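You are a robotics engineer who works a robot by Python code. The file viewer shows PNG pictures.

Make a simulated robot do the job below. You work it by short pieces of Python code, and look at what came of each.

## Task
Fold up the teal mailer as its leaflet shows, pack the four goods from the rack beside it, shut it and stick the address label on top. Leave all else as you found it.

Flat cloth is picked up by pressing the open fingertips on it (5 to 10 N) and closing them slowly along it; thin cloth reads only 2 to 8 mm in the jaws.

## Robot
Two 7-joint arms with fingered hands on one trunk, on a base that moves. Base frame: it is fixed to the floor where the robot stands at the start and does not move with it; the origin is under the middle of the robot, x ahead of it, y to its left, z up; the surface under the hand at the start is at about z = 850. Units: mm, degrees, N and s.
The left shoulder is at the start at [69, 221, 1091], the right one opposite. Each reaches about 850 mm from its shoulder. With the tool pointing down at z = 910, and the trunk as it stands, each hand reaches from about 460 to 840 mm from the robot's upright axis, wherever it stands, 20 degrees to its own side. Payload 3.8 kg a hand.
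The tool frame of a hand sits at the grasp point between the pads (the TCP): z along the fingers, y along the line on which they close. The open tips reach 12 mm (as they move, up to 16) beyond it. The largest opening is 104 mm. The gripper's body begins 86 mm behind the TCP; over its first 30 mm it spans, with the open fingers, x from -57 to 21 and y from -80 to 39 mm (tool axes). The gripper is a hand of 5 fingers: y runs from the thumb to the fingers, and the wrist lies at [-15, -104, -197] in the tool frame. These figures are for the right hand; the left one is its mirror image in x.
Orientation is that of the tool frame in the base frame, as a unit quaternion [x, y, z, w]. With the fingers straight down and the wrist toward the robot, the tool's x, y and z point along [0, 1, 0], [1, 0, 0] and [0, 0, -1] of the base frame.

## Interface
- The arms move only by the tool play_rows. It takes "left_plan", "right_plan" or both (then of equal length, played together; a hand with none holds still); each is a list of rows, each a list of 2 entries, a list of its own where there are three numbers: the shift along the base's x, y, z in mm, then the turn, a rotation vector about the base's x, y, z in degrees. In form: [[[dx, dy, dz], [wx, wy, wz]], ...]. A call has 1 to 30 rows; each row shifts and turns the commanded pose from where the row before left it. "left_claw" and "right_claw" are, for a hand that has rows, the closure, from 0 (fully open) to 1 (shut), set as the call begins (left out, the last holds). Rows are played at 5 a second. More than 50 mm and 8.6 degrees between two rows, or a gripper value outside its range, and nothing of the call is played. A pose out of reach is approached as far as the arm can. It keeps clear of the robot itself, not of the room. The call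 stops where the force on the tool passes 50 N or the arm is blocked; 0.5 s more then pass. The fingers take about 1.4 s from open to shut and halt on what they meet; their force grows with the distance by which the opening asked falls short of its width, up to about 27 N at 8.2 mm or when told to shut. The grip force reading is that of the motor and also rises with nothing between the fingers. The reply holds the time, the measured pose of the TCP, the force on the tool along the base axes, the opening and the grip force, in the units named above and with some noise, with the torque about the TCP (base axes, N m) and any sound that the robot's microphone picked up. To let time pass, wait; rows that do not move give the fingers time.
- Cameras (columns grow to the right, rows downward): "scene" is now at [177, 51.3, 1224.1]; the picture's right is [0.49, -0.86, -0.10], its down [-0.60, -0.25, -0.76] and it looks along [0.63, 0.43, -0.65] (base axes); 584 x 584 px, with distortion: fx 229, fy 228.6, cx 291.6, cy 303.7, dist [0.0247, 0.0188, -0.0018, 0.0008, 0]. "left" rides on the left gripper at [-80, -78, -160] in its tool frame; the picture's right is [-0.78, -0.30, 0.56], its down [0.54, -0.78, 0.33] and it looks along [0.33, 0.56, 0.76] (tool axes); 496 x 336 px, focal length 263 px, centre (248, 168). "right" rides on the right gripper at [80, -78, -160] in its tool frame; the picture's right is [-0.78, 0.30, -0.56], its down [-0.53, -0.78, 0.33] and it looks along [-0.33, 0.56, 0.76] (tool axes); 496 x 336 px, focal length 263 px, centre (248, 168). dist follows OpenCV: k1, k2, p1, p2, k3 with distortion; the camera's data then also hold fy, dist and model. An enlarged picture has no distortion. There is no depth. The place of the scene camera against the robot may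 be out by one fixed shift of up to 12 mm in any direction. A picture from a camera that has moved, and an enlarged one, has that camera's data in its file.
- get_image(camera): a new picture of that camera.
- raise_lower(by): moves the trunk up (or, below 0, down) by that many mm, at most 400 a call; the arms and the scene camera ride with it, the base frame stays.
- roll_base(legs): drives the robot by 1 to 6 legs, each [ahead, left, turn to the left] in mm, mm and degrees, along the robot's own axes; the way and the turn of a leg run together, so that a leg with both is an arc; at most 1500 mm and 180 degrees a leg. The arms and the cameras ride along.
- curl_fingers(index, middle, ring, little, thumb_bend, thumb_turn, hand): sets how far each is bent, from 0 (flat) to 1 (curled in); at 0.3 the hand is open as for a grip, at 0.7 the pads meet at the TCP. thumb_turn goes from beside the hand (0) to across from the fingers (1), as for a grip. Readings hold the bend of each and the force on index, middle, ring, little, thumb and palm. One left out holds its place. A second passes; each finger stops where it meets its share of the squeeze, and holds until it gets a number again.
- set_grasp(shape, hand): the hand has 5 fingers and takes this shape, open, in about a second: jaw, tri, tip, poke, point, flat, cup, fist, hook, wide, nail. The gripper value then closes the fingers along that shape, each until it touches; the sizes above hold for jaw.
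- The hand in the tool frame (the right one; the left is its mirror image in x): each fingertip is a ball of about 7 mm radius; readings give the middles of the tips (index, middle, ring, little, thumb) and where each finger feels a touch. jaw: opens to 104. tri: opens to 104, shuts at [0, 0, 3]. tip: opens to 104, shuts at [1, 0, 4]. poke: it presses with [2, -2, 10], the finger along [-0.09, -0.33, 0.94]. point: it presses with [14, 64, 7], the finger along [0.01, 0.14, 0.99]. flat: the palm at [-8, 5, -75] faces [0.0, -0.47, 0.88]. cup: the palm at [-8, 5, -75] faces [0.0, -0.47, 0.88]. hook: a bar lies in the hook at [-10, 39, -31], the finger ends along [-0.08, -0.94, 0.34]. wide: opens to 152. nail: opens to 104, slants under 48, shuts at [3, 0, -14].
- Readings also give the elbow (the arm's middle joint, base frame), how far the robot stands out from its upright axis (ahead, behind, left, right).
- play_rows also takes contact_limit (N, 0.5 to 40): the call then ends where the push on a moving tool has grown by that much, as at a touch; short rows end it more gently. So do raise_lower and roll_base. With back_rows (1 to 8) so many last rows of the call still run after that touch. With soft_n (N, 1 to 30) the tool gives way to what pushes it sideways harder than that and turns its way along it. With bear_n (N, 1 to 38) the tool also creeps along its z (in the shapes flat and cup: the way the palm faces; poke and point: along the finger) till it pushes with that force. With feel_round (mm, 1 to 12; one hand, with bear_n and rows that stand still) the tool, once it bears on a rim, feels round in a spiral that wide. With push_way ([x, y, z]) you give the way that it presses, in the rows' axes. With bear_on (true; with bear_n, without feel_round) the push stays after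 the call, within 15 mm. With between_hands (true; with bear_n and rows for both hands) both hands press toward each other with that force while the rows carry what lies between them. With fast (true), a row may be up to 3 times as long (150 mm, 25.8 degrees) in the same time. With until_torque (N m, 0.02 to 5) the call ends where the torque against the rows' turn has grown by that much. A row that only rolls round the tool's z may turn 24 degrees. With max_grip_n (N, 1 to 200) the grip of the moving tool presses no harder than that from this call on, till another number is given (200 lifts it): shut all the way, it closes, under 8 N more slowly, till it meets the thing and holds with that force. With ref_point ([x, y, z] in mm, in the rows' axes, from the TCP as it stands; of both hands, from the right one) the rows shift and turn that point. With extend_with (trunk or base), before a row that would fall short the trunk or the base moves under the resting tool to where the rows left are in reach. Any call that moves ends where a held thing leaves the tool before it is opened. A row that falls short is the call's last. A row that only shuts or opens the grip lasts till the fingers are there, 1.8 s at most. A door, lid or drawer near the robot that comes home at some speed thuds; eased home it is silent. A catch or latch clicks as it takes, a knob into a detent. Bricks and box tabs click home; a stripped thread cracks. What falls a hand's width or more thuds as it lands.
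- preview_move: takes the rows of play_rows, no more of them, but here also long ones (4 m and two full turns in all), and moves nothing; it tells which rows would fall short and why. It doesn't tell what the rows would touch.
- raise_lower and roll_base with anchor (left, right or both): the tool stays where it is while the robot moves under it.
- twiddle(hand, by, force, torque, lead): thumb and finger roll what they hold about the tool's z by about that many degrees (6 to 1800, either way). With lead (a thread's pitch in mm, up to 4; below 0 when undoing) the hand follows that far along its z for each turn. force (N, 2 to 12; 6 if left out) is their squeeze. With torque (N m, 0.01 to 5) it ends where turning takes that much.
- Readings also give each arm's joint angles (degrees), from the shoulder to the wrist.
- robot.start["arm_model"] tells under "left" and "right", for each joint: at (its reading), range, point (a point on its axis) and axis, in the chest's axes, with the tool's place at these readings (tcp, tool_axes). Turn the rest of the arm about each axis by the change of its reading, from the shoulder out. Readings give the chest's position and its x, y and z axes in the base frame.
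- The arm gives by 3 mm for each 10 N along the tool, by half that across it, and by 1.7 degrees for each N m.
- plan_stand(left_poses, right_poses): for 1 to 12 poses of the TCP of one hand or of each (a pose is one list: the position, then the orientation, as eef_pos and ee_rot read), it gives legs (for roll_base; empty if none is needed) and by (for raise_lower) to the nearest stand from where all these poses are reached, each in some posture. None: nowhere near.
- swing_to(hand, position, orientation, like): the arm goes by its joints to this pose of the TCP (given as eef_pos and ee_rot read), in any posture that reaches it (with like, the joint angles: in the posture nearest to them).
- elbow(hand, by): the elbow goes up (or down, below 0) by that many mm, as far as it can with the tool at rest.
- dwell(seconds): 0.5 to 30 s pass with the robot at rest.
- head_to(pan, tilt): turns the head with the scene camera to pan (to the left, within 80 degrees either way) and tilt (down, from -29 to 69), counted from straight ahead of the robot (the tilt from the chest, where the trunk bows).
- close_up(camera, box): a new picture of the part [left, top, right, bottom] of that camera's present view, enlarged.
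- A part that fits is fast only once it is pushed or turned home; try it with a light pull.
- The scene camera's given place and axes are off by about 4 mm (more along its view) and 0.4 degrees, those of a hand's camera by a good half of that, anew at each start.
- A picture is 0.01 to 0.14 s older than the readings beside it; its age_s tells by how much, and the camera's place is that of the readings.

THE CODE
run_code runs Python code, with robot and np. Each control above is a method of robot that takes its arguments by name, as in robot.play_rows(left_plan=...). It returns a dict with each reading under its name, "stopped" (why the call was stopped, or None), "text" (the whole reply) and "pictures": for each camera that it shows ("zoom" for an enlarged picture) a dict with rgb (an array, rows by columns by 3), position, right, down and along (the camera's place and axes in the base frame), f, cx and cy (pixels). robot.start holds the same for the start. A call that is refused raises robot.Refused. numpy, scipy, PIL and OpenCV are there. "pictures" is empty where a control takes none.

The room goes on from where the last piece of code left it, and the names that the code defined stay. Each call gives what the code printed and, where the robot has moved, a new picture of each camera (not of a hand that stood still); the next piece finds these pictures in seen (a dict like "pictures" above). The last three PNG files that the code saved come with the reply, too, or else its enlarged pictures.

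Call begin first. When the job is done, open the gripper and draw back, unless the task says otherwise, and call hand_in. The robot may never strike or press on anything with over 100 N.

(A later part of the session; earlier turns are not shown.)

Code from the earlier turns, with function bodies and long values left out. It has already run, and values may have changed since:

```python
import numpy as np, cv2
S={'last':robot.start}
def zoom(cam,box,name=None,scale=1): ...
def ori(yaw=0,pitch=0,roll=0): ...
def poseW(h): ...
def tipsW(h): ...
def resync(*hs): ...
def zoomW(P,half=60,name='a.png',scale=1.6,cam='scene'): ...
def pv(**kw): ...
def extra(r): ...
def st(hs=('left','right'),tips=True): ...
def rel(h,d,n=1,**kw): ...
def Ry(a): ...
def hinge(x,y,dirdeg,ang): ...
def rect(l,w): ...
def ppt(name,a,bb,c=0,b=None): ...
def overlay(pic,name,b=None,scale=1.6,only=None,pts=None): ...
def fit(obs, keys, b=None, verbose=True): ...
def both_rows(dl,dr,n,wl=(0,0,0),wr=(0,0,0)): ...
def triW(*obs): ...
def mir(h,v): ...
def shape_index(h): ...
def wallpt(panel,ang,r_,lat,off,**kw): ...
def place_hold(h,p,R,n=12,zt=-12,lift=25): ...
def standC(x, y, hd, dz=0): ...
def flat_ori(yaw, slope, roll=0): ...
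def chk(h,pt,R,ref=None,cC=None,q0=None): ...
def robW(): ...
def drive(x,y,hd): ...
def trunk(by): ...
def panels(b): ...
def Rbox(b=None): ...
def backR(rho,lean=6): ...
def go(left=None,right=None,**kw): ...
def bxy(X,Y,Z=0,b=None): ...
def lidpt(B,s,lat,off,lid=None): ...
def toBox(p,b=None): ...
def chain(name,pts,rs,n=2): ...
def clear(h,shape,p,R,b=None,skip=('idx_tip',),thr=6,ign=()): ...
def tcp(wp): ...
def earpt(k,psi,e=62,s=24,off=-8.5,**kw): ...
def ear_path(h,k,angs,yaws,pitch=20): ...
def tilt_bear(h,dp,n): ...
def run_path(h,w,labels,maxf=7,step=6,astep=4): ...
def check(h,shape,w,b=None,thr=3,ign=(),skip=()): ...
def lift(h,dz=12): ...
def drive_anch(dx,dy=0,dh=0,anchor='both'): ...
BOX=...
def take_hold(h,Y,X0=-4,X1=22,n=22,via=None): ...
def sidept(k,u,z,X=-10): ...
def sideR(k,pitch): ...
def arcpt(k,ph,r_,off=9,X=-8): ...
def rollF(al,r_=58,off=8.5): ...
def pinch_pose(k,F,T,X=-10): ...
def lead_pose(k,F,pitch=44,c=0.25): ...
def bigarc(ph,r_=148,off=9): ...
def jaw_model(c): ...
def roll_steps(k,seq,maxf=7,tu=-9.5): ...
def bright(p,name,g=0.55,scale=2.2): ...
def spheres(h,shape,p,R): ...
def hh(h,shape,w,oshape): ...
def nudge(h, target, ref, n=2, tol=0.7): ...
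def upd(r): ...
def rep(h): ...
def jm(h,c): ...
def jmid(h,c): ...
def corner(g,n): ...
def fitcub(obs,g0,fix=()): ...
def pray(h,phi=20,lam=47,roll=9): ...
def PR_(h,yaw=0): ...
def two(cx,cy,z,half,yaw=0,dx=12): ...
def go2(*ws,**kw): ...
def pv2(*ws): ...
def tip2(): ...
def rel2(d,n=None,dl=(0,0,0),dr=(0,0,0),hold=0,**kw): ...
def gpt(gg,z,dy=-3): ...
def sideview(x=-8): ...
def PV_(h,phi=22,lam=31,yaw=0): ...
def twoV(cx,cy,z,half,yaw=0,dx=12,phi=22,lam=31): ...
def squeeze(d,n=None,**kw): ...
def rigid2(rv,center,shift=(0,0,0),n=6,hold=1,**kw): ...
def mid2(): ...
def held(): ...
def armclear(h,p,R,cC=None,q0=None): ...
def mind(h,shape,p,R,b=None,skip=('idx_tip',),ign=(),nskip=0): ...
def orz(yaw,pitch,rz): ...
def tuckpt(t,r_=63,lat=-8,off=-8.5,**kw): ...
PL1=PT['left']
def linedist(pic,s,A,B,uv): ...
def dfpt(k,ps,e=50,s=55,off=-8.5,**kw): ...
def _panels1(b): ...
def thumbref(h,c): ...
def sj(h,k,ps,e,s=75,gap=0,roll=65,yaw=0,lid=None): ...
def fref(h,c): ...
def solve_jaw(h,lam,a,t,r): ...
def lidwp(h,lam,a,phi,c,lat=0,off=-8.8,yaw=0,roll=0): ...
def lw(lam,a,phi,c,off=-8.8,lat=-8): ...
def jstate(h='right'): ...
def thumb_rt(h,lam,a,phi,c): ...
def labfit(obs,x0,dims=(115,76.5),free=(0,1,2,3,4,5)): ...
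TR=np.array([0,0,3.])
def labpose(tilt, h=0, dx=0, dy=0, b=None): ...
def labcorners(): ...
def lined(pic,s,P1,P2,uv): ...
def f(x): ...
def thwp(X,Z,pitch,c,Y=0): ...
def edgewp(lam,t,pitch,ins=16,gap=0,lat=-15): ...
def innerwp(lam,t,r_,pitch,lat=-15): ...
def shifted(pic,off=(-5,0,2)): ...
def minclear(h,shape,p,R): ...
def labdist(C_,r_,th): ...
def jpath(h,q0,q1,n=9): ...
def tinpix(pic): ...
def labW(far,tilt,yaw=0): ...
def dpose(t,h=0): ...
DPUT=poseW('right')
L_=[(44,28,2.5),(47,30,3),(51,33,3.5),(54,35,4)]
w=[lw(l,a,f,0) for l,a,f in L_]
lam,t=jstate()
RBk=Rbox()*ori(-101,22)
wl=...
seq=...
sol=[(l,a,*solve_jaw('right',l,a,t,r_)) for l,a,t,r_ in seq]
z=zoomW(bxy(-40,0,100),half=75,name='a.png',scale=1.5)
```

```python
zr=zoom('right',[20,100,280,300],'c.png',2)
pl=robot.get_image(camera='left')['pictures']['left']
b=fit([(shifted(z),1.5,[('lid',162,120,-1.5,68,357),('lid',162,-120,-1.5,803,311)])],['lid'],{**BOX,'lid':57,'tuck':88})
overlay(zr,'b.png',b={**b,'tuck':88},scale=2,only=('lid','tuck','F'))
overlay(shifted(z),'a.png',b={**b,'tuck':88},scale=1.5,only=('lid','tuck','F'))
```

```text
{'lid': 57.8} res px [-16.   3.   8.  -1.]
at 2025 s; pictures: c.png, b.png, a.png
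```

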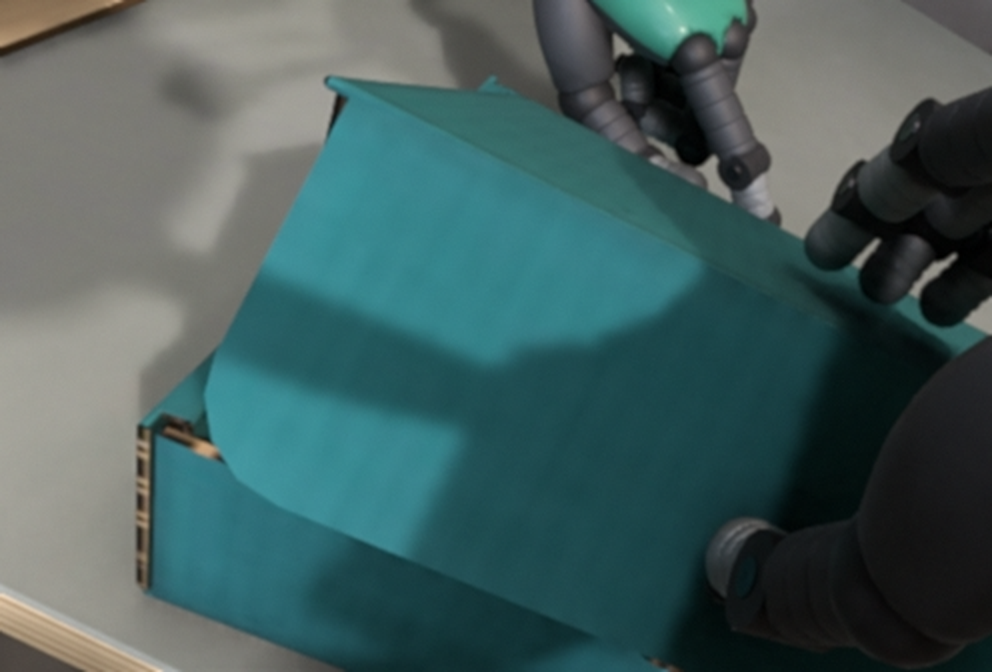

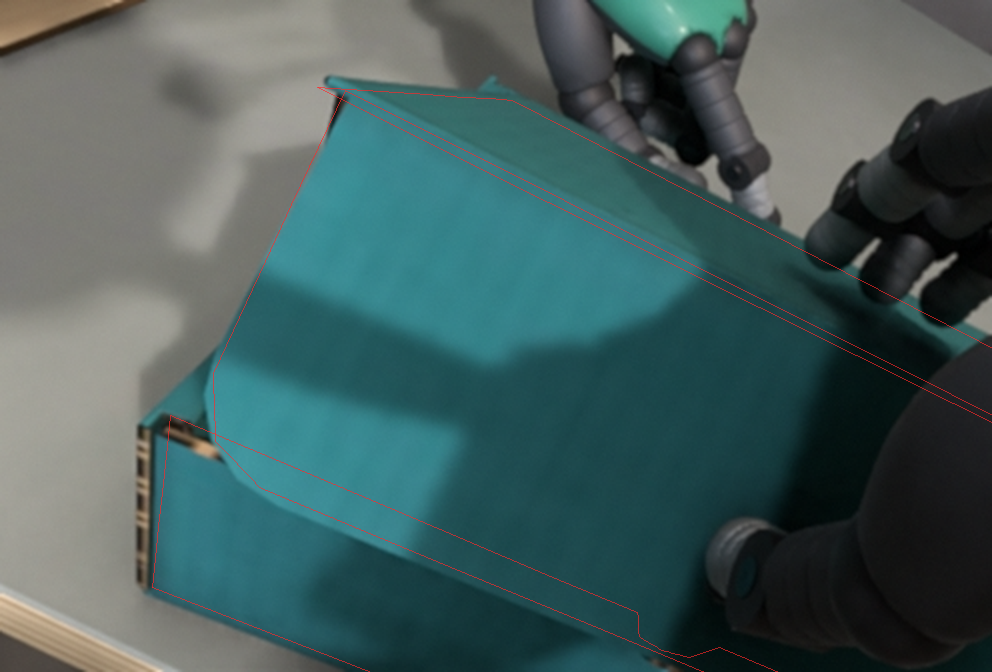

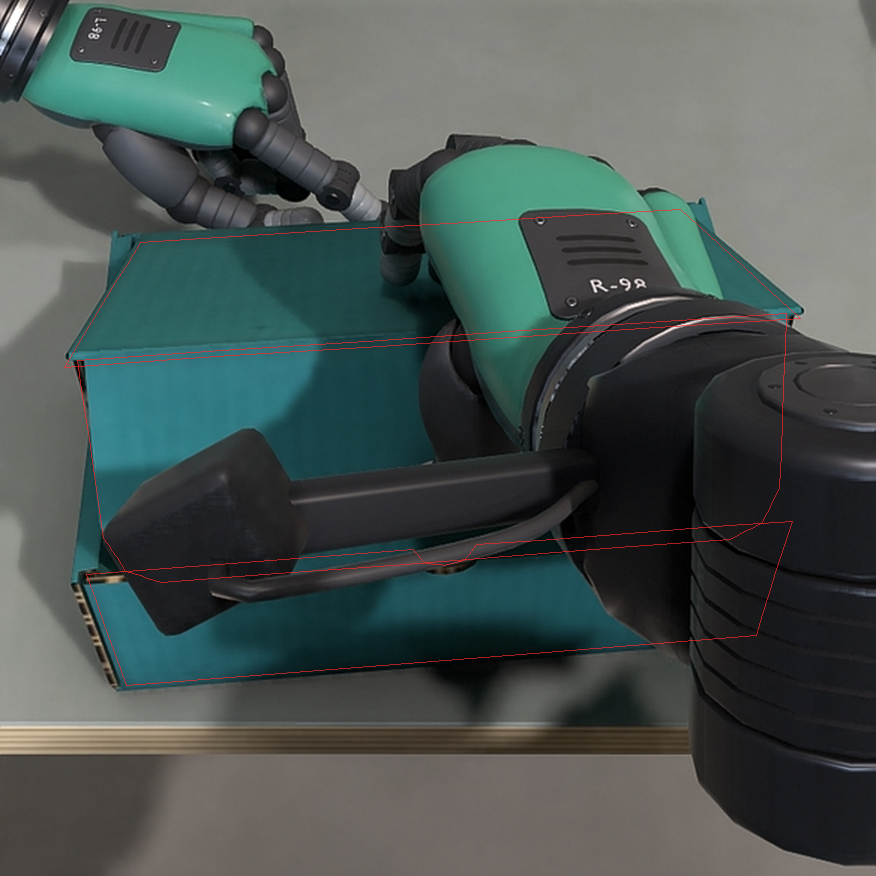

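```python
seq=[(55.5,38,93,51.5),(55.5,38,98,51),(56,38,102,50.5),(56.5,38,106,50)]
sol=[(l,a,*solve_jaw('right',l,a,t,r_)) for l,a,t,r_ in seq]
print(np.round(sol,3))
if pv(right=[lw(*s) for s in sol]):
    for s in sol:
        r=go(right=[lw(*s)],right_claw=float(s[3]),step=4,astep=2,hold=1); lam,t=jstate()
        if sum(r['right_finger forces'])>9 or r['stopped']: break
zr=zoom('right',[20,100,280,300],'c.png',2)
overlay(zr,'b.png',b={**BOX,'lid':lam,'tuck':t},scale=2,only=('lid','tuck','F'))
```

```text
[[55.5 38.  22.7  0.4]
 [55.5 38.  25.7  0.5]
 [56.  38.  28.4  0.5]
 [56.5 38.  31.2  0.5]]
PV 4 rows: every row is in reach
lam 55.6 a 37 t 94.9 r 52 thumb [-84.   4. 131.] tip [-88.  -0. 106.] F [-1.1  0.4  1.6] [0.1, 0.0, 0.0, 0.0, 2.3, 0.0] | L [ 1.6  0.5 -0.1] 1.3 q [73, 42, -91, 141, 7, -85, 97]
lam 55.2 a 35 t 95.3 r 54 thumb [-84.   4. 131.] tip [-88.  -0. 106.] F [-1.  -0.4  1.1] [0.0, 0.0, 0.1, 0.1, 1.7, 0.0] | L [ 1.3  0.2 -0.7] 1.3 q [72, 42, -93, 142, 2, -86, 98]
lam 56.4 a 37 t 99.8 r 54 thumb [-81.   3. 125.] tip [-83.  -0. 100.] F [-2.   0.5  0. ] [0.1, 0.1, 0.0, 0.1, 2.0, 0.1] | L [ 0.7  1.  -0.2] 1.3 q [71, 42, -95, 141, -3, -85, 99]
lam 56.7 a 36 t 103.6 r 51 thumb [-78.   3. 125.] tip [-78.  -0.  98.] F [-1.8 -1.   1.4] [0.0, 0.1, 0.0, 0.0, 2.2, 0.0] | L [ 0.7  0.  -0.7] 0.9 q [71, 42, -98, 141, -7, -86, 100]
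at 2029 s; pictures: scene, right, left, c.png, b.png
```

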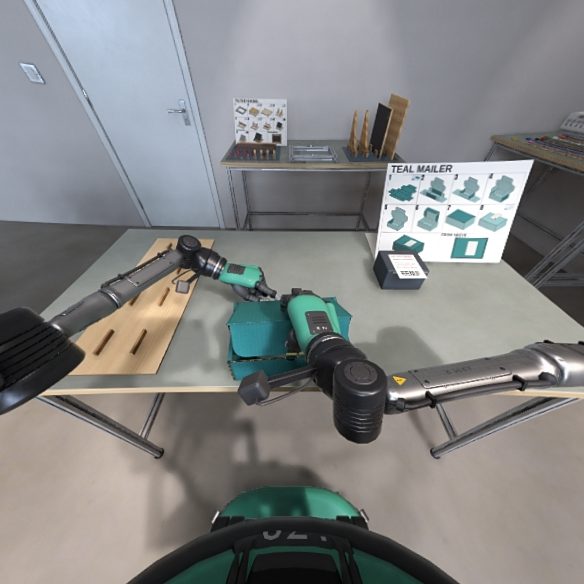

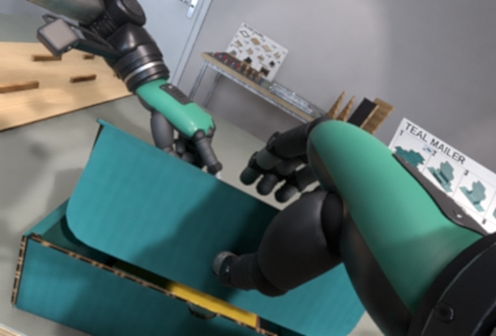

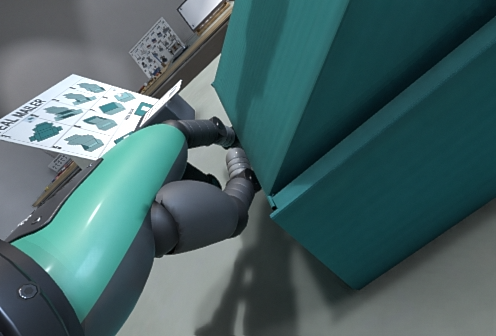

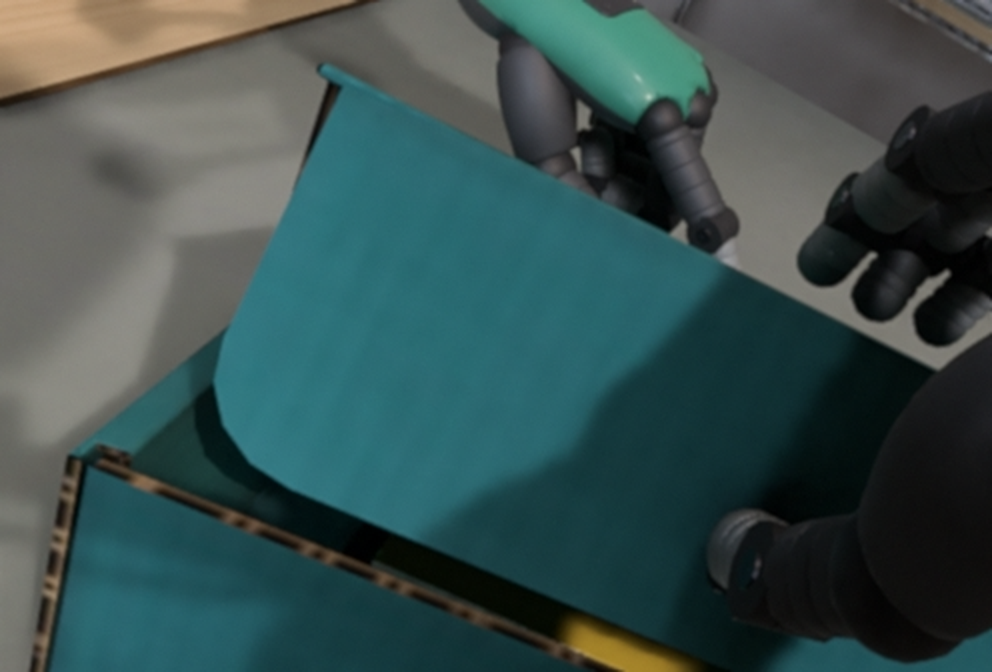

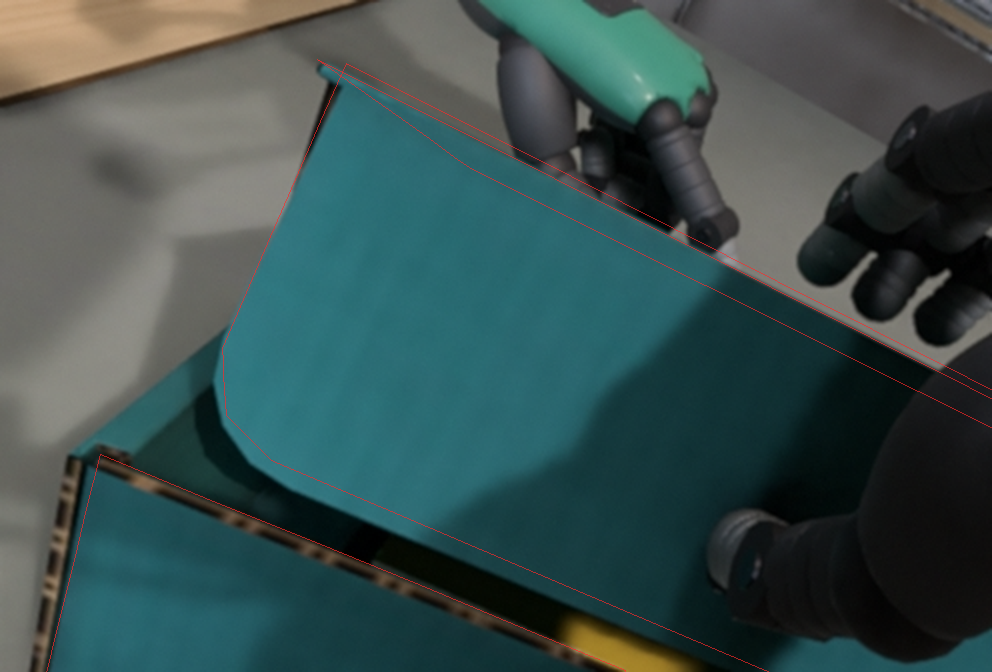

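```python
from scipy.optimize import brentq
print(sol[-1])
def phi_for(l,a,t,c): return brentq(lambda f:thumb_rt('right',l,a,f,c)[0]-t,10,60)
cc=0.49
seq=[(57,39,108.5),(59,39,108.5)]
sol=[(l,a,phi_for(l,a,t,cc),cc) for l,a,t in seq]; print(np.round(sol,2),[thumb_rt('right',*s)[1].round() for s in sol])
if pv(right=[lw(*s) for s in sol]):
    for i,s in enumerate(sol):
        kw=dict(right_claw=cc) if i==0 else {}
        r=go(right=[lw(*s)],step=3,astep=2,hold=1,**kw); lam,t=jstate()
        if sum(r['right_finger forces'])>9 or r['stopped']: break
zr=zoom('right',[0,110,260,310],'c.png',2)
overlay(zr,'b.png',b={**BOX,'lid':lam,'tuck':t},scale=2,only=('lid','tuck','F'))
```

```text
(56.5, 38, np.float64(31.229673873601033), np.float64(0.49460334321086846))
[[57.  39.  33.6  0.5]
 [59.  39.  35.6  0.5]] [np.float64(52.0), np.float64(52.0)]
PV 2 rows: every row is in reach
lam 57.5 a 36 t 103.7 r 53 thumb [-79.   3. 121.] tip [-78.  -0.  95.] F [-2.7  0.6  1.7] [0.0, 0.0, 0.1, 0.0, 3.2, 0.0] | L [0.9 0.2 0.1] 1.2 q [70, 42, -99, 141, -12, -86, 101]
lam 59.6 a 36 t 107.4 r 51 thumb [-77.   3. 115.] tip [-74.  -0.  88.] F [-3.   0.8  1.2] [0.1, 0.0, 0.1, 0.0, 3.2, 0.1] | L [1.4 0.5 0.3] 1.3 q [69, 41, -101, 141, -16, -86, 101]
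at 2031 s; pictures: scene, right, c.png, b.png
```

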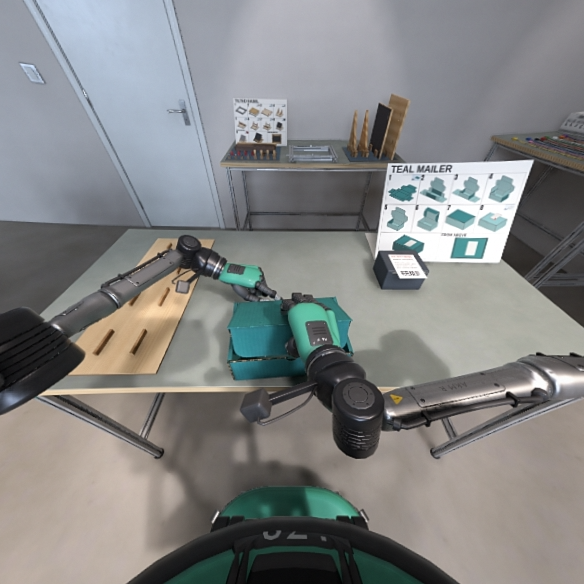

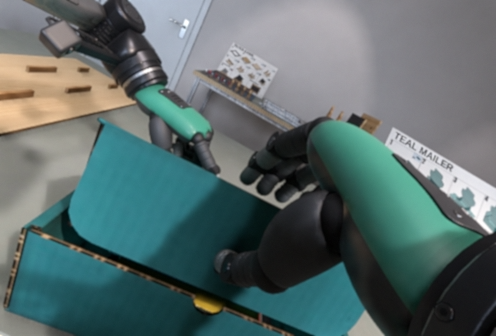

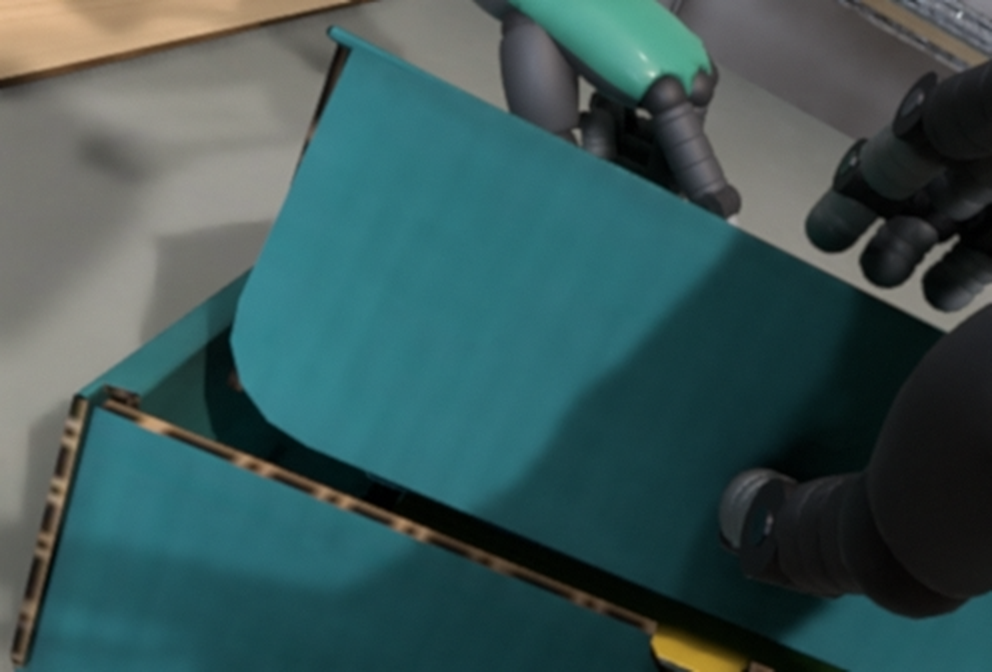

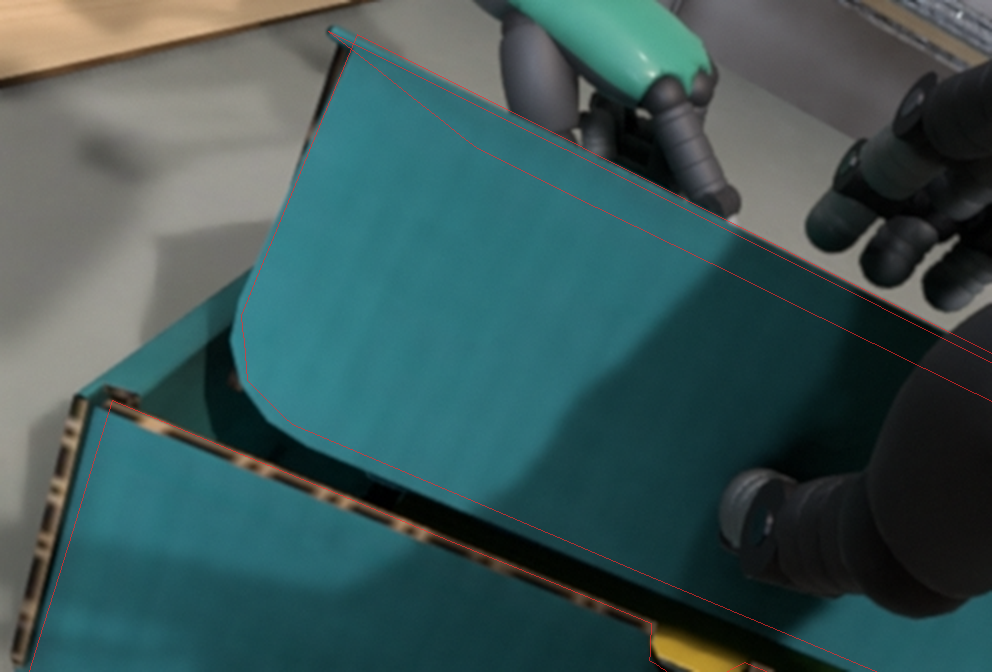

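```python
seq=[(61,39,108.5),(63,39,108.5),(65,39,108),(67.5,39,107)]
sol=[(l,a,phi_for(l,a,t,cc),cc) for l,a,t in seq]; print(np.round(sol,2),[thumb_rt('right',*s)[1].round() for s in sol])
if pv(right=[lw(*s) for s in sol]):
    for i,s in enumerate(sol):
        r=go(right=[lw(*s)],step=3,astep=2,hold=1); lam,t=jstate()
        if sum(r['right_finger forces'])>8 or r['stopped']: break
zr=zoom('right',[0,90,360,336],'c.png',2)
```

```text
[[61.  39.  37.6  0.5]
 [63.  39.  39.6  0.5]
 [65.  39.  41.1  0.5]
 [67.5 39.  42.5  0.5]] [np.float64(52.0), np.float64(52.0), np.float64(51.0), np.float64(51.0)]
PV 4 rows: every row is in reach
lam 61.2 a 35 t 105.2 r 51 thumb [-79.   2. 112.] tip [-77.  -0.  85.] F [-1.9  0.6  1. ] [0.1, 0.0, 0.1, 0.1, 2.4, 0.1] | L [ 1.4  0.4 -0.8] 1.2 q [68, 41, -103, 140, -21, -87, 102]
lam 63.6 a 36 t 105.2 r 52 thumb [-81.   4. 104.] tip [-77.  -0.  78.] F [-2.8  0.2  0.6] [0.1, 0.0, 0.1, 0.0, 2.7, 0.0] | L [1.7 0.2 1.3] 1.4 q [68, 41, -105, 139, -25, -87, 104]
lam 65.6 a 37 t 105.3 r 52 thumb [-81.   3.  99.] tip [-76.  -0.  72.] F [-2.9  0.2  1.1] [0.0, 0.0, 0.0, 0.0, 2.4, 0.0] | L [2.  0.4 0.5] 1.4 q [67, 41, -107, 139, -28, -87, 104]
lam 67.5 a 37 t 106.0 r 50 thumb [-81.   3.  95.] tip [-75.  -0.  67.] F [-1.5  0.3  0.7] [0.0, 0.0, 0.0, 0.0, 2.1, 0.0] | L [ 2.1  0.5 -0.2] 1.7 q [66, 40, -108, 138, -32, -88, 105]
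at 2034 s; pictures: scene, right, c.png
```

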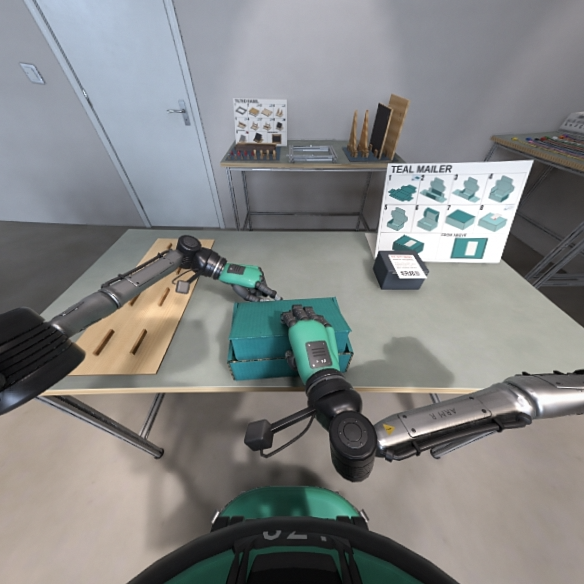

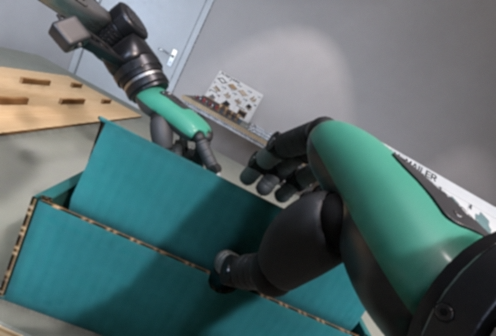

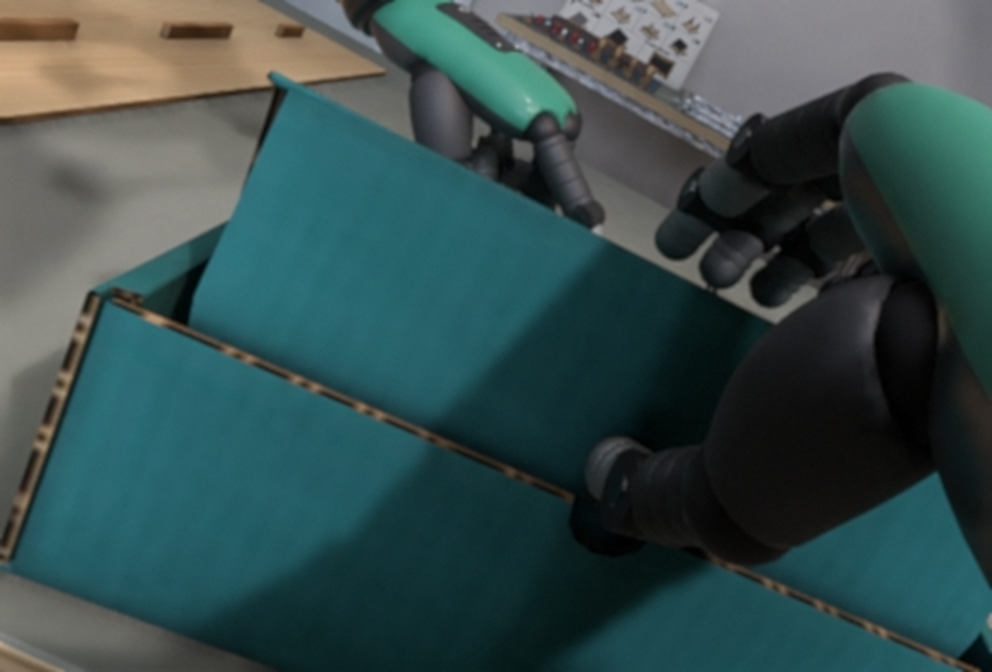

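```python
sol=[(68,38,37,.40),(70,36,33,.28)]
sol2=[(l,30,32,.28) for l in (74,78,82,85,88,90)]
if pv(right=[lw(*s) for s in sol+sol2]):
    for i,s in enumerate(sol+sol2):
        kw=dict(right_claw=s[3]) if i<2 else {}
        r=go(right=[lw(*s)],step=3,astep=2,hold=1,**kw); lam,t=jstate()
        if sum(r['right_finger forces'])>8 or r['stopped']: break
z=zoomW(bxy(0,0,84),half=75,name='a.png',scale=1.5)
```

```text
PV 8 rows: every row is in reach
lam 68.0 a 38 t 93.2 r 57 thumb [-93.   5.  91.] tip [-92.  -0.  69.] F [ 0.1  0.4 -0.4] [0.1, 0.1, 0.0, 0.0, 0.0, 0.1] | L [1.8 0.4 0.6] 1.1 q [66, 41, -105, 140, -24, -87, 103]
lam 69.3 a 34 t 77.7 r 67 thumb [-112.    2.   88.] tip [-110.   -0.   74.] F [ 0.3 -0.7  0.6] [0.0, 0.6, 0.1, 0.0, 0.1, 0.1] | L [0.  1.7 1. ] 0.9 q [67, 41, -104, 141, -19, -88, 103]
lam 73.5 a 29 t 66.9 r 67 thumb [-121.    2.   82.] tip [-121.   -0.   68.] F [1.5 0.4 1.7] [0.0, 1.5, 0.2, 0.1, 0.0, 0.0] | L [ 2.1  0.3 -0.2] 0.9 q [66, 41, -105, 142, -20, -89, 103]
lam 77.4 a 29 t 62.0 r 65 thumb [-123.    2.   74.] tip [-125.   -0.   59.] F [-0.5 -0.8  1.9] [0.0, 1.4, 0.0, 0.0, 0.0, 0.0] | L [0.8 0.4 0.5] 0.9 q [65, 41, -106, 141, -22, -89, 104]
lam 81.6 a 29 t 56.5 r 64 thumb [-126.    2.   64.] tip [-128.   -0.   48.] F [ 0.2 -0.6  0.2] [0.0, 1.3, 0.0, 0.0, 0.0, 0.0] | L [-0.8 -0.3 -0.1] 0.2 q [64, 41, -107, 140, -24, -88, 104]
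lam 85.3 a 28 t 50.6 r 62 thumb [-127.    3.   57.] tip [-132.   -0.   40.] F [0.2 0.7 1.2] [0.0, 1.4, 0.0, 0.1, 0.0, 0.1] | L [ 1.2  0.8 -0.2] 1.0 q [63, 40, -108, 140, -25, -88, 105]
lam 87.6 a 27 t 47.4 r 63 thumb [-129.    3.   50.] tip [-133.    0.   34.] F [0.  0.3 1.1] [0.0, 1.3, 0.0, 0.0, 0.1, 0.0] | L [ 0.8  0.2 -0.9] 0.6 q [63, 40, -109, 139, -26, -88, 106]
lam 89.2 a 26 t 44.8 r 63 thumb [-130.    3.   47.] tip [-134.   -0.   31.] F [-0.   0.4  1.9] [0.0, 1.4, 0.0, 0.0, 0.0, 0.0] | L [1.5 0.2 0.6] 0.9 q [63, 40, -110, 138, -26, -88, 106]
at 2044 s; pictures: scene, right, left, a.png
```

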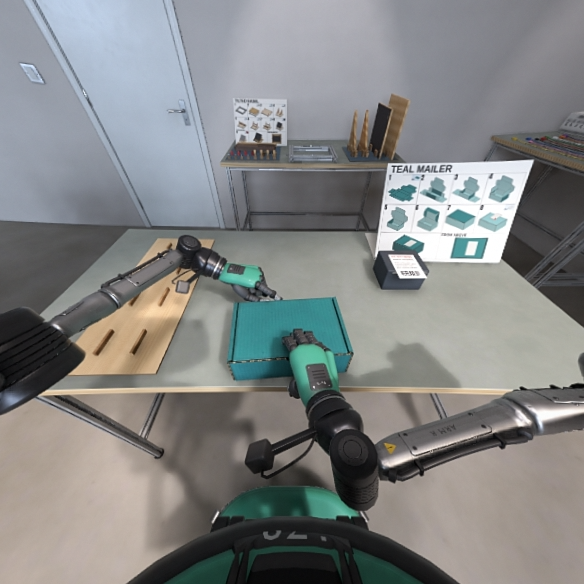

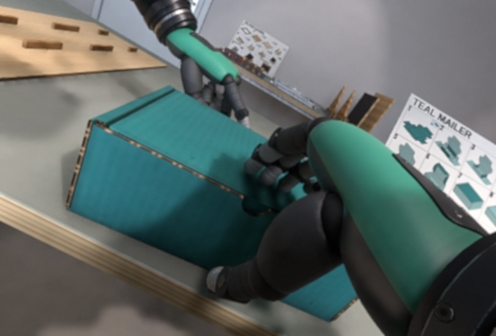

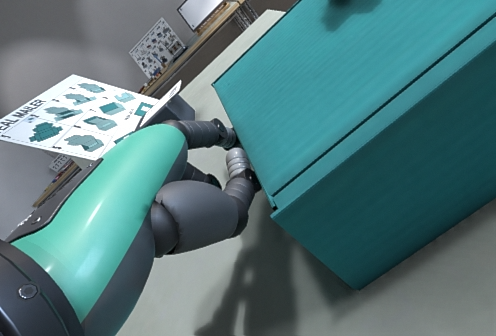

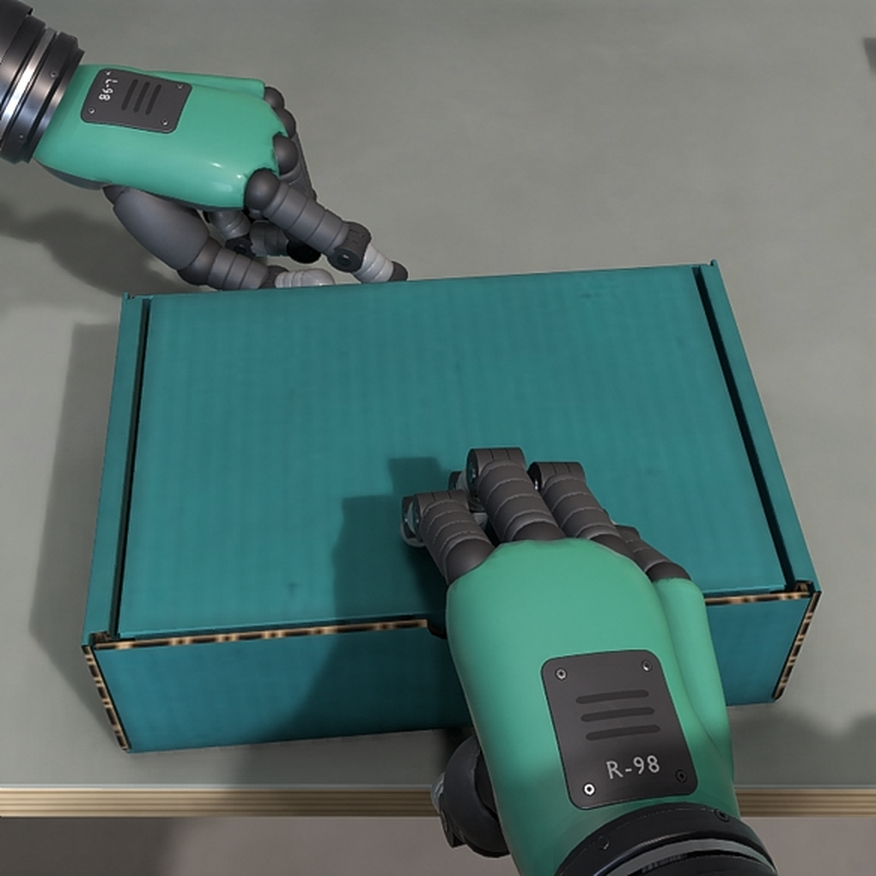

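```python
for l in (91,92,92.7):
    r=go(right=[lw(l,30,32,.28)],step=1.5,hold=2); lam,t=jstate()
    if sum(r['right_finger forces'])>4 or r['stopped']: break
r=upd(robot.dwell(seconds=8)); extra(r); rep('right')
r=rel('right',[0,0,12],n=4); rep('right')
p,R=poseW('right')
w=[(p+[10,0,50],R),(np.array([-80,-120,190.]),ori(3,34,6)),(np.array([-20,-330,200.]),ori(0,40,0))]
check('right','j3',w,b={**BOX,'lid':91,'tuck':90},thr=6)
if pv(right=w): r=go(right=w,step=20)
BOX['lid']=91; BOX['tuck']=90; BOX['DL']=90; BOX['DR']=90
z=zoomW(bxy(0,0,84),half=75,name='a.png',scale=1.5)
```

```text
lam 90.0 a 26 t 44.2 r 64 thumb [-130.    1.   44.] tip [-134.   -0.   28.] F [-0.  -0.3  0.6] [0.1, 0.6, 0.0, 0.0, 0.0, 0.0] | L [2.1 0.2 0.8] 0.9 q [62, 40, -110, 138, -27, -88, 106]
lam 91.7 a 27 t 40.6 r 62 thumb [-130.    3.   42.] tip [-135.   -0.   25.] F [-1.  -0.5  1.2] [0.0, 1.2, 0.0, 0.0, 0.1, 0.0] | L [ 1.5 -0.3  0.5] 1.1 q [62, 40, -110, 138, -27, -88, 107]
lam 91.3 a 27 t 41.7 r 63 thumb [-131.    3.   42.] tip [-135.   -0.   26.] F [-0.8 -0.1  2.3] [0.0, 3.0, 0.0, 0.0, 0.0, 0.0] | L [ 0.4 -0.8 -0.2] 0.7 q [62, 40, -110, 138, -27, -88, 107]
[ 0.1 -0.7  3.6] w 75.3 [0.0, 3.5, 0.0, 0.0, 0.1, 0.1] {'mid': [-47.0, -9.0, 80.0]} | [ 0.8 -0.8  0. ]
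[0.5 0.1 0.2] w 75.0 [0.1, 0.0, 0.0, 0.0, 0.0, 0.0] {} | [ 1.1  0.6 -0.6]
CHK 38 {}
PV 11 rows: right hand would fall short: row 3, 4, 5, 6, 7, 8, 9, 10, 11 (row 3: joint 4 at its end (1 is at the shoulder); short by 42.0 mm and 2.0 degrees; another posture of the arm reaches the last pose; with extend_with the robot looks for a place from which the rows are in reach)
at 2056 s; pictures: scene, right, a.png
```

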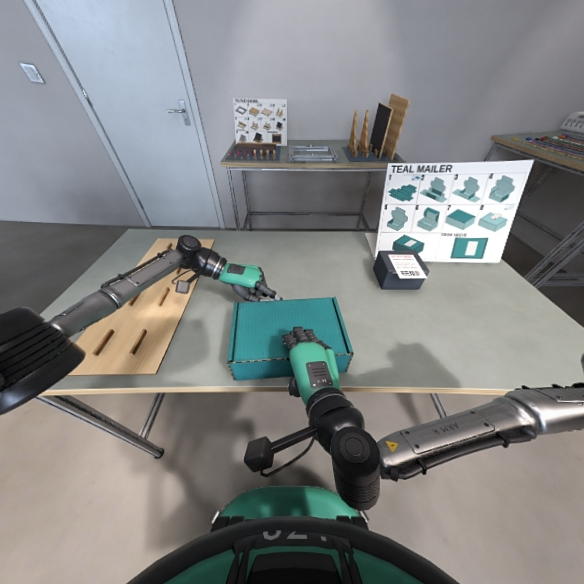

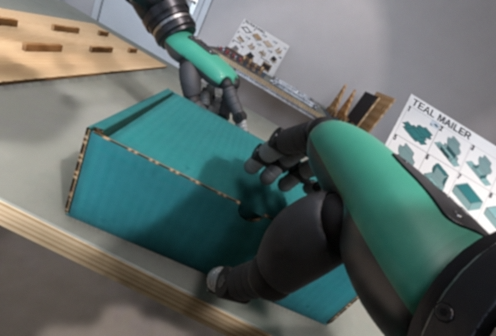

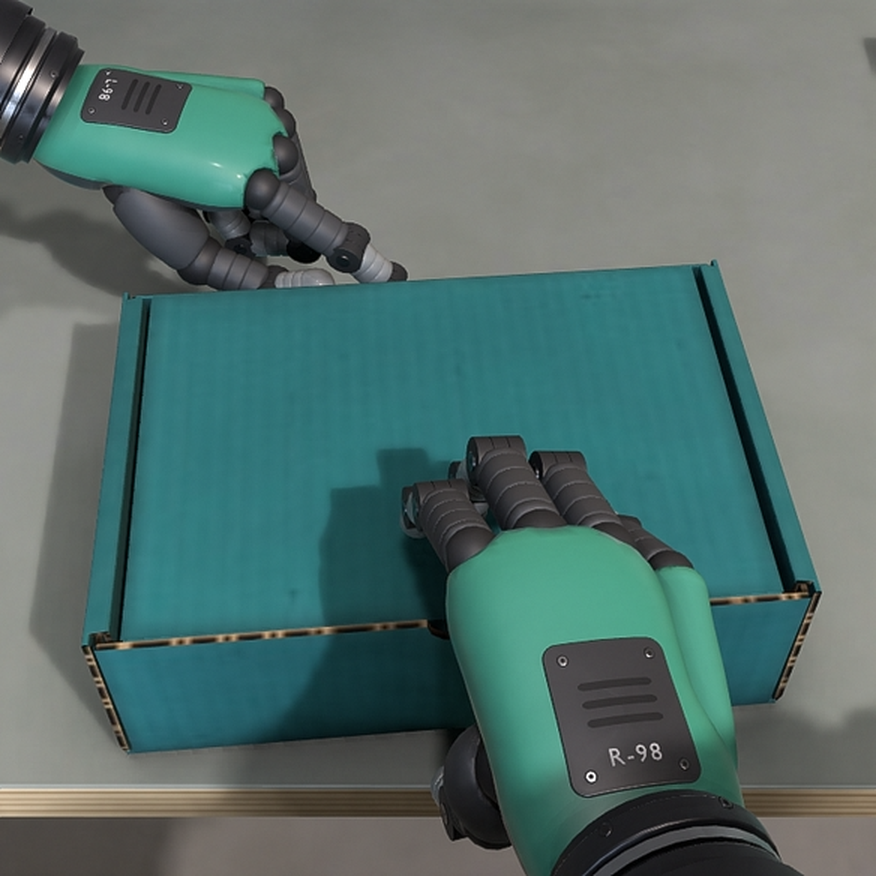

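```python
wl=[(bxy(104,5,62),RBk,PL1),(bxy(118,5,105),RBk,PL1),(bxy(118,150,135),RBk,PL1),(bxy(90,300,200),Rbox()*ori(-65,18),PL1)]
check('left','point',wl,thr=6)
if pv(left=wl):
    r=go(left=wl[:1],step=5); r=go(left=wl[1:],step=25)
p,R=poseW('right')
w=[(p+[8,0,45],R),(np.array([-110,10,160.]),R),(np.array([-20,-20,190.]),ori(3,34,6)),(np.array([40,-180,200.]),ori(0,45,0)),(np.array([40,-230,170.]),ori(0,58,0))]
check('right','j3',w,thr=6,ign=('label',))
if pv(right=w): r=go(right=w,step=20)
st()
z=zoomW(bxy(0,0,84),half=75,name='a.png',scale=1.5)
```

```text
CHK 33 {'idx_tip-B': (5.0, 0)}
PV 11 rows: every row is in reach
CHK 39 {}
PV 12 rows: every row is in reach
t 2066.3 
  left p [-36.1 385.8 180.7] ypr [-60.3  18.2   0.1] F [0.2 0.4 0.2] w 0.0 ff [0.0, 0.1, 0.1, 0.0, 0.0, 0.0] q [51, 81, -48, 86, 135, -64, -71]
     idx [-19.5 327.  200.6] mid [-40.3 411.  232.6] ring [-28.9 423.2 236.6] lit [-18.8 429.8 241.6] thumb [-41.3 359.2 215.6] touch {}
  right p [  42.8 -230.9  169.3] ypr [-0.3 58.   0.3] F [-0.2  0.5  0.9] w 75.5 ff [0.0, 0.0, 0.0, 0.1, 0.0, 0.1] q [66, 70, -93, 120, -43, -59, 117]
     idx [  69.9 -224.9  204.7] mid [  69.8 -242.2  205.1] ring [  65.9 -258.2  207.8] lit [  55.2 -273.9  215.9] thumb [  20.1 -231.8  128.6] touch {}
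at 2066 s; pictures: scene, right, left, a.png
```

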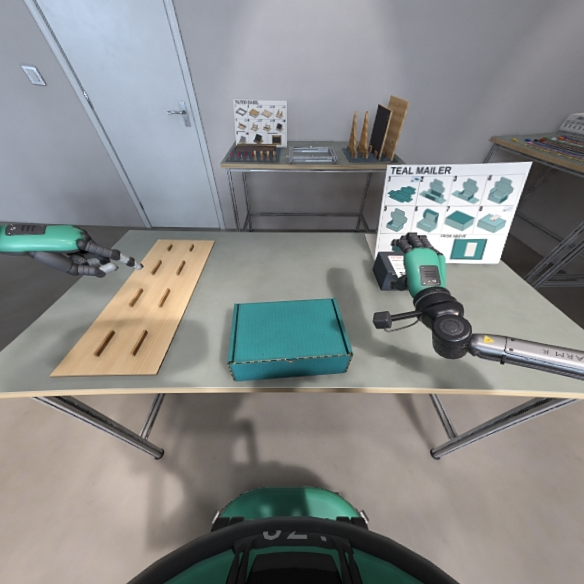

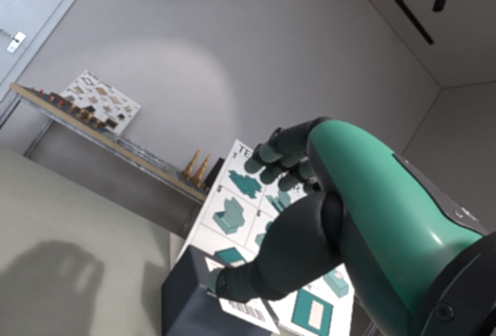

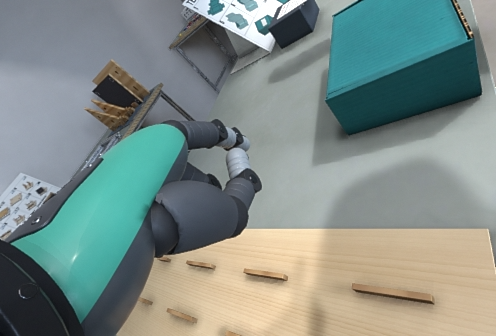

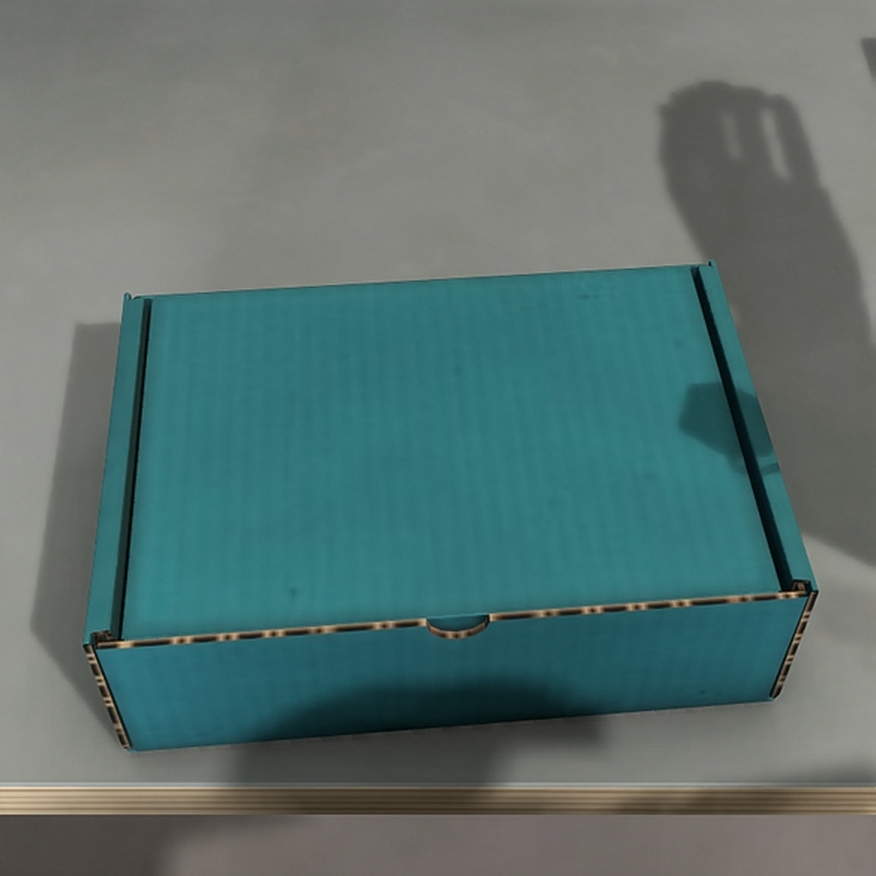

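```python
zbox=z
drive(-566,-121,0)
r=upd(robot.set_grasp(shape='tri',hand='right')); resync()
Rp=DPUT[1]
w=[(np.array([20,-335,125.]),Rp,TR)]
if pv(right=w): r=go(right=w,step=20,astep=5,right_claw=0.8,hold=3)
st('right')
zs=zoomW([155,-329,78],half=45,name='a.png',scale=1.5)
zr=zoomW([150,-329,78],half=90,name='c.png',scale=2,cam='right')
```

```text
robot [-565.2 -117.1   -0.3]
PV 2 rows: every row is in reach
t 2071.1 
  right p [  17.7 -335.4  127.2] ypr [-25.1  63.2  22.4] F [-0.2 -0.1 -0.4] w 22.6 ff [0.0, 0.0, 0.0, 0.0, 0.0, 0.0] q [58, 55, -92, 106, -52, -72, 130]
     idx [  27.1 -330.1  140.5] mid [  26.1 -346.9  138.8] ring [ -38.  -357.9  140.2] lit [ -45.2 -368.7  140.1] thumb [  12.6 -332.   111. ] touch {}
at 2071 s; pictures: scene, right, left, a.png, c.png
```

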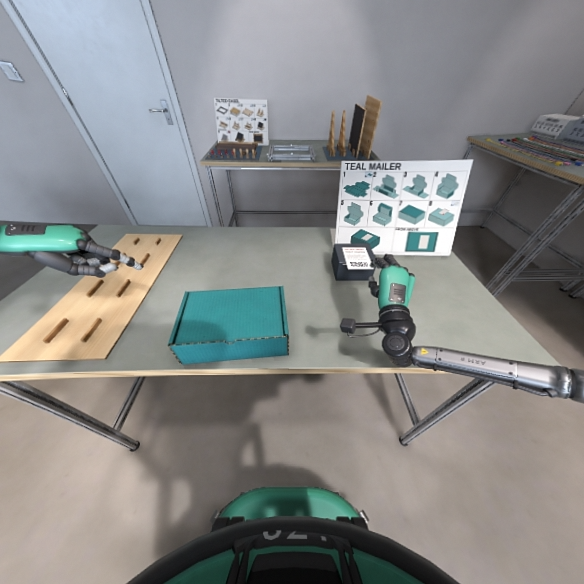

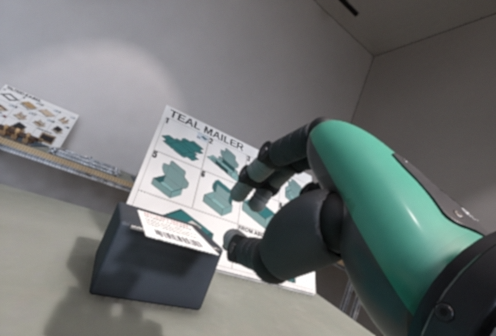

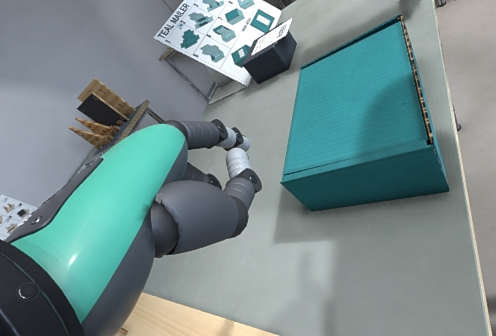

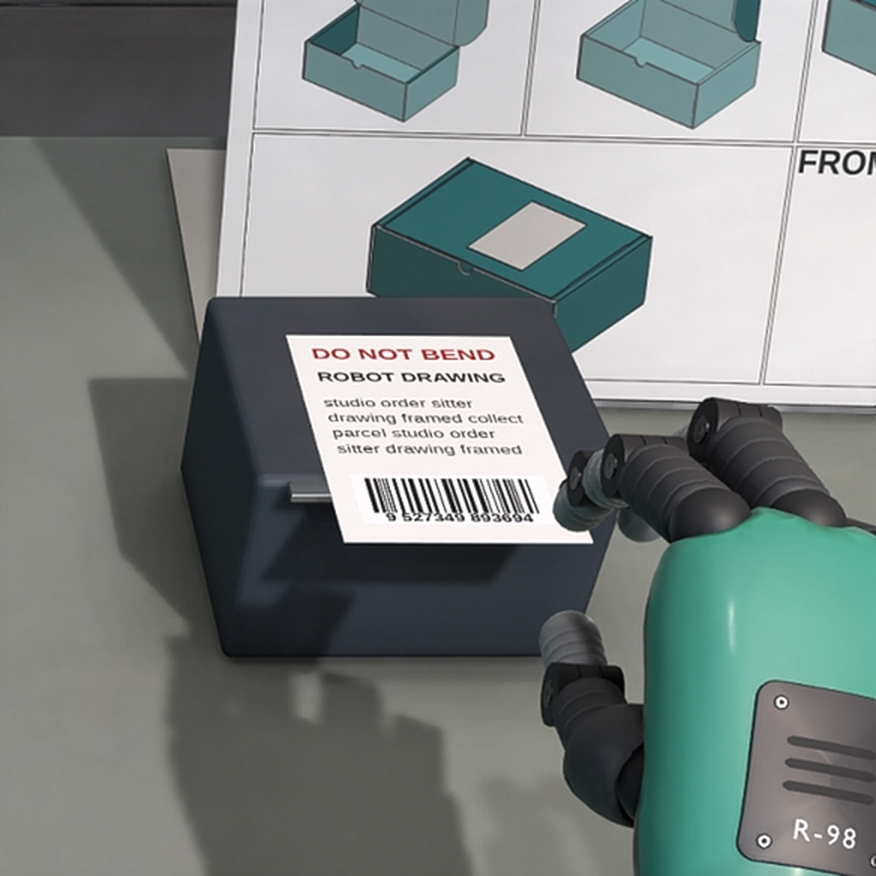

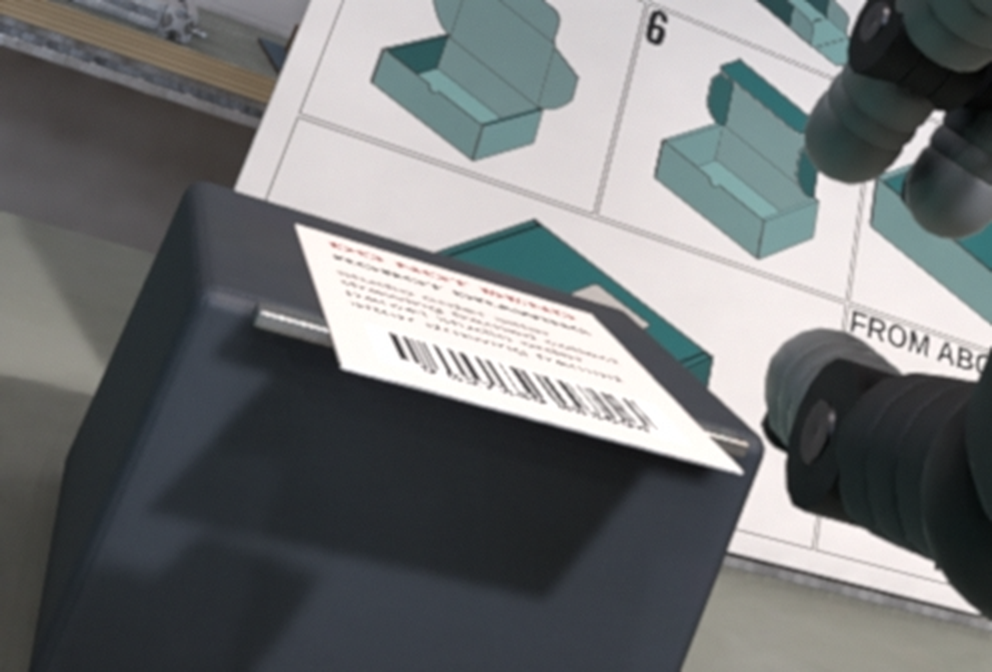

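```python
obs=[(shifted(zs),1.5,dict(FL=(343,542),FR=(594,543),BR=(511,337),BL=(286,335))),(zr,2,dict(FL=(340,367),FR=(743,472),BL=(294,223),BR=(580,300)))]
y6,Rl6=labfit(obs,[155,-329,77,0,0,0])
zz=zoom('scene',[335,195,455,265],'b.png',1.8)
```

```text
label [ 154.5 -328.7   77.1    0.1   -0.6   -0.5] res [-0.  3. -0. -1. -3. -6. -3. -2.  0.  0.  1. -1. -4. -3.  8.  9.]
at 2071 s; pictures: b.png
```

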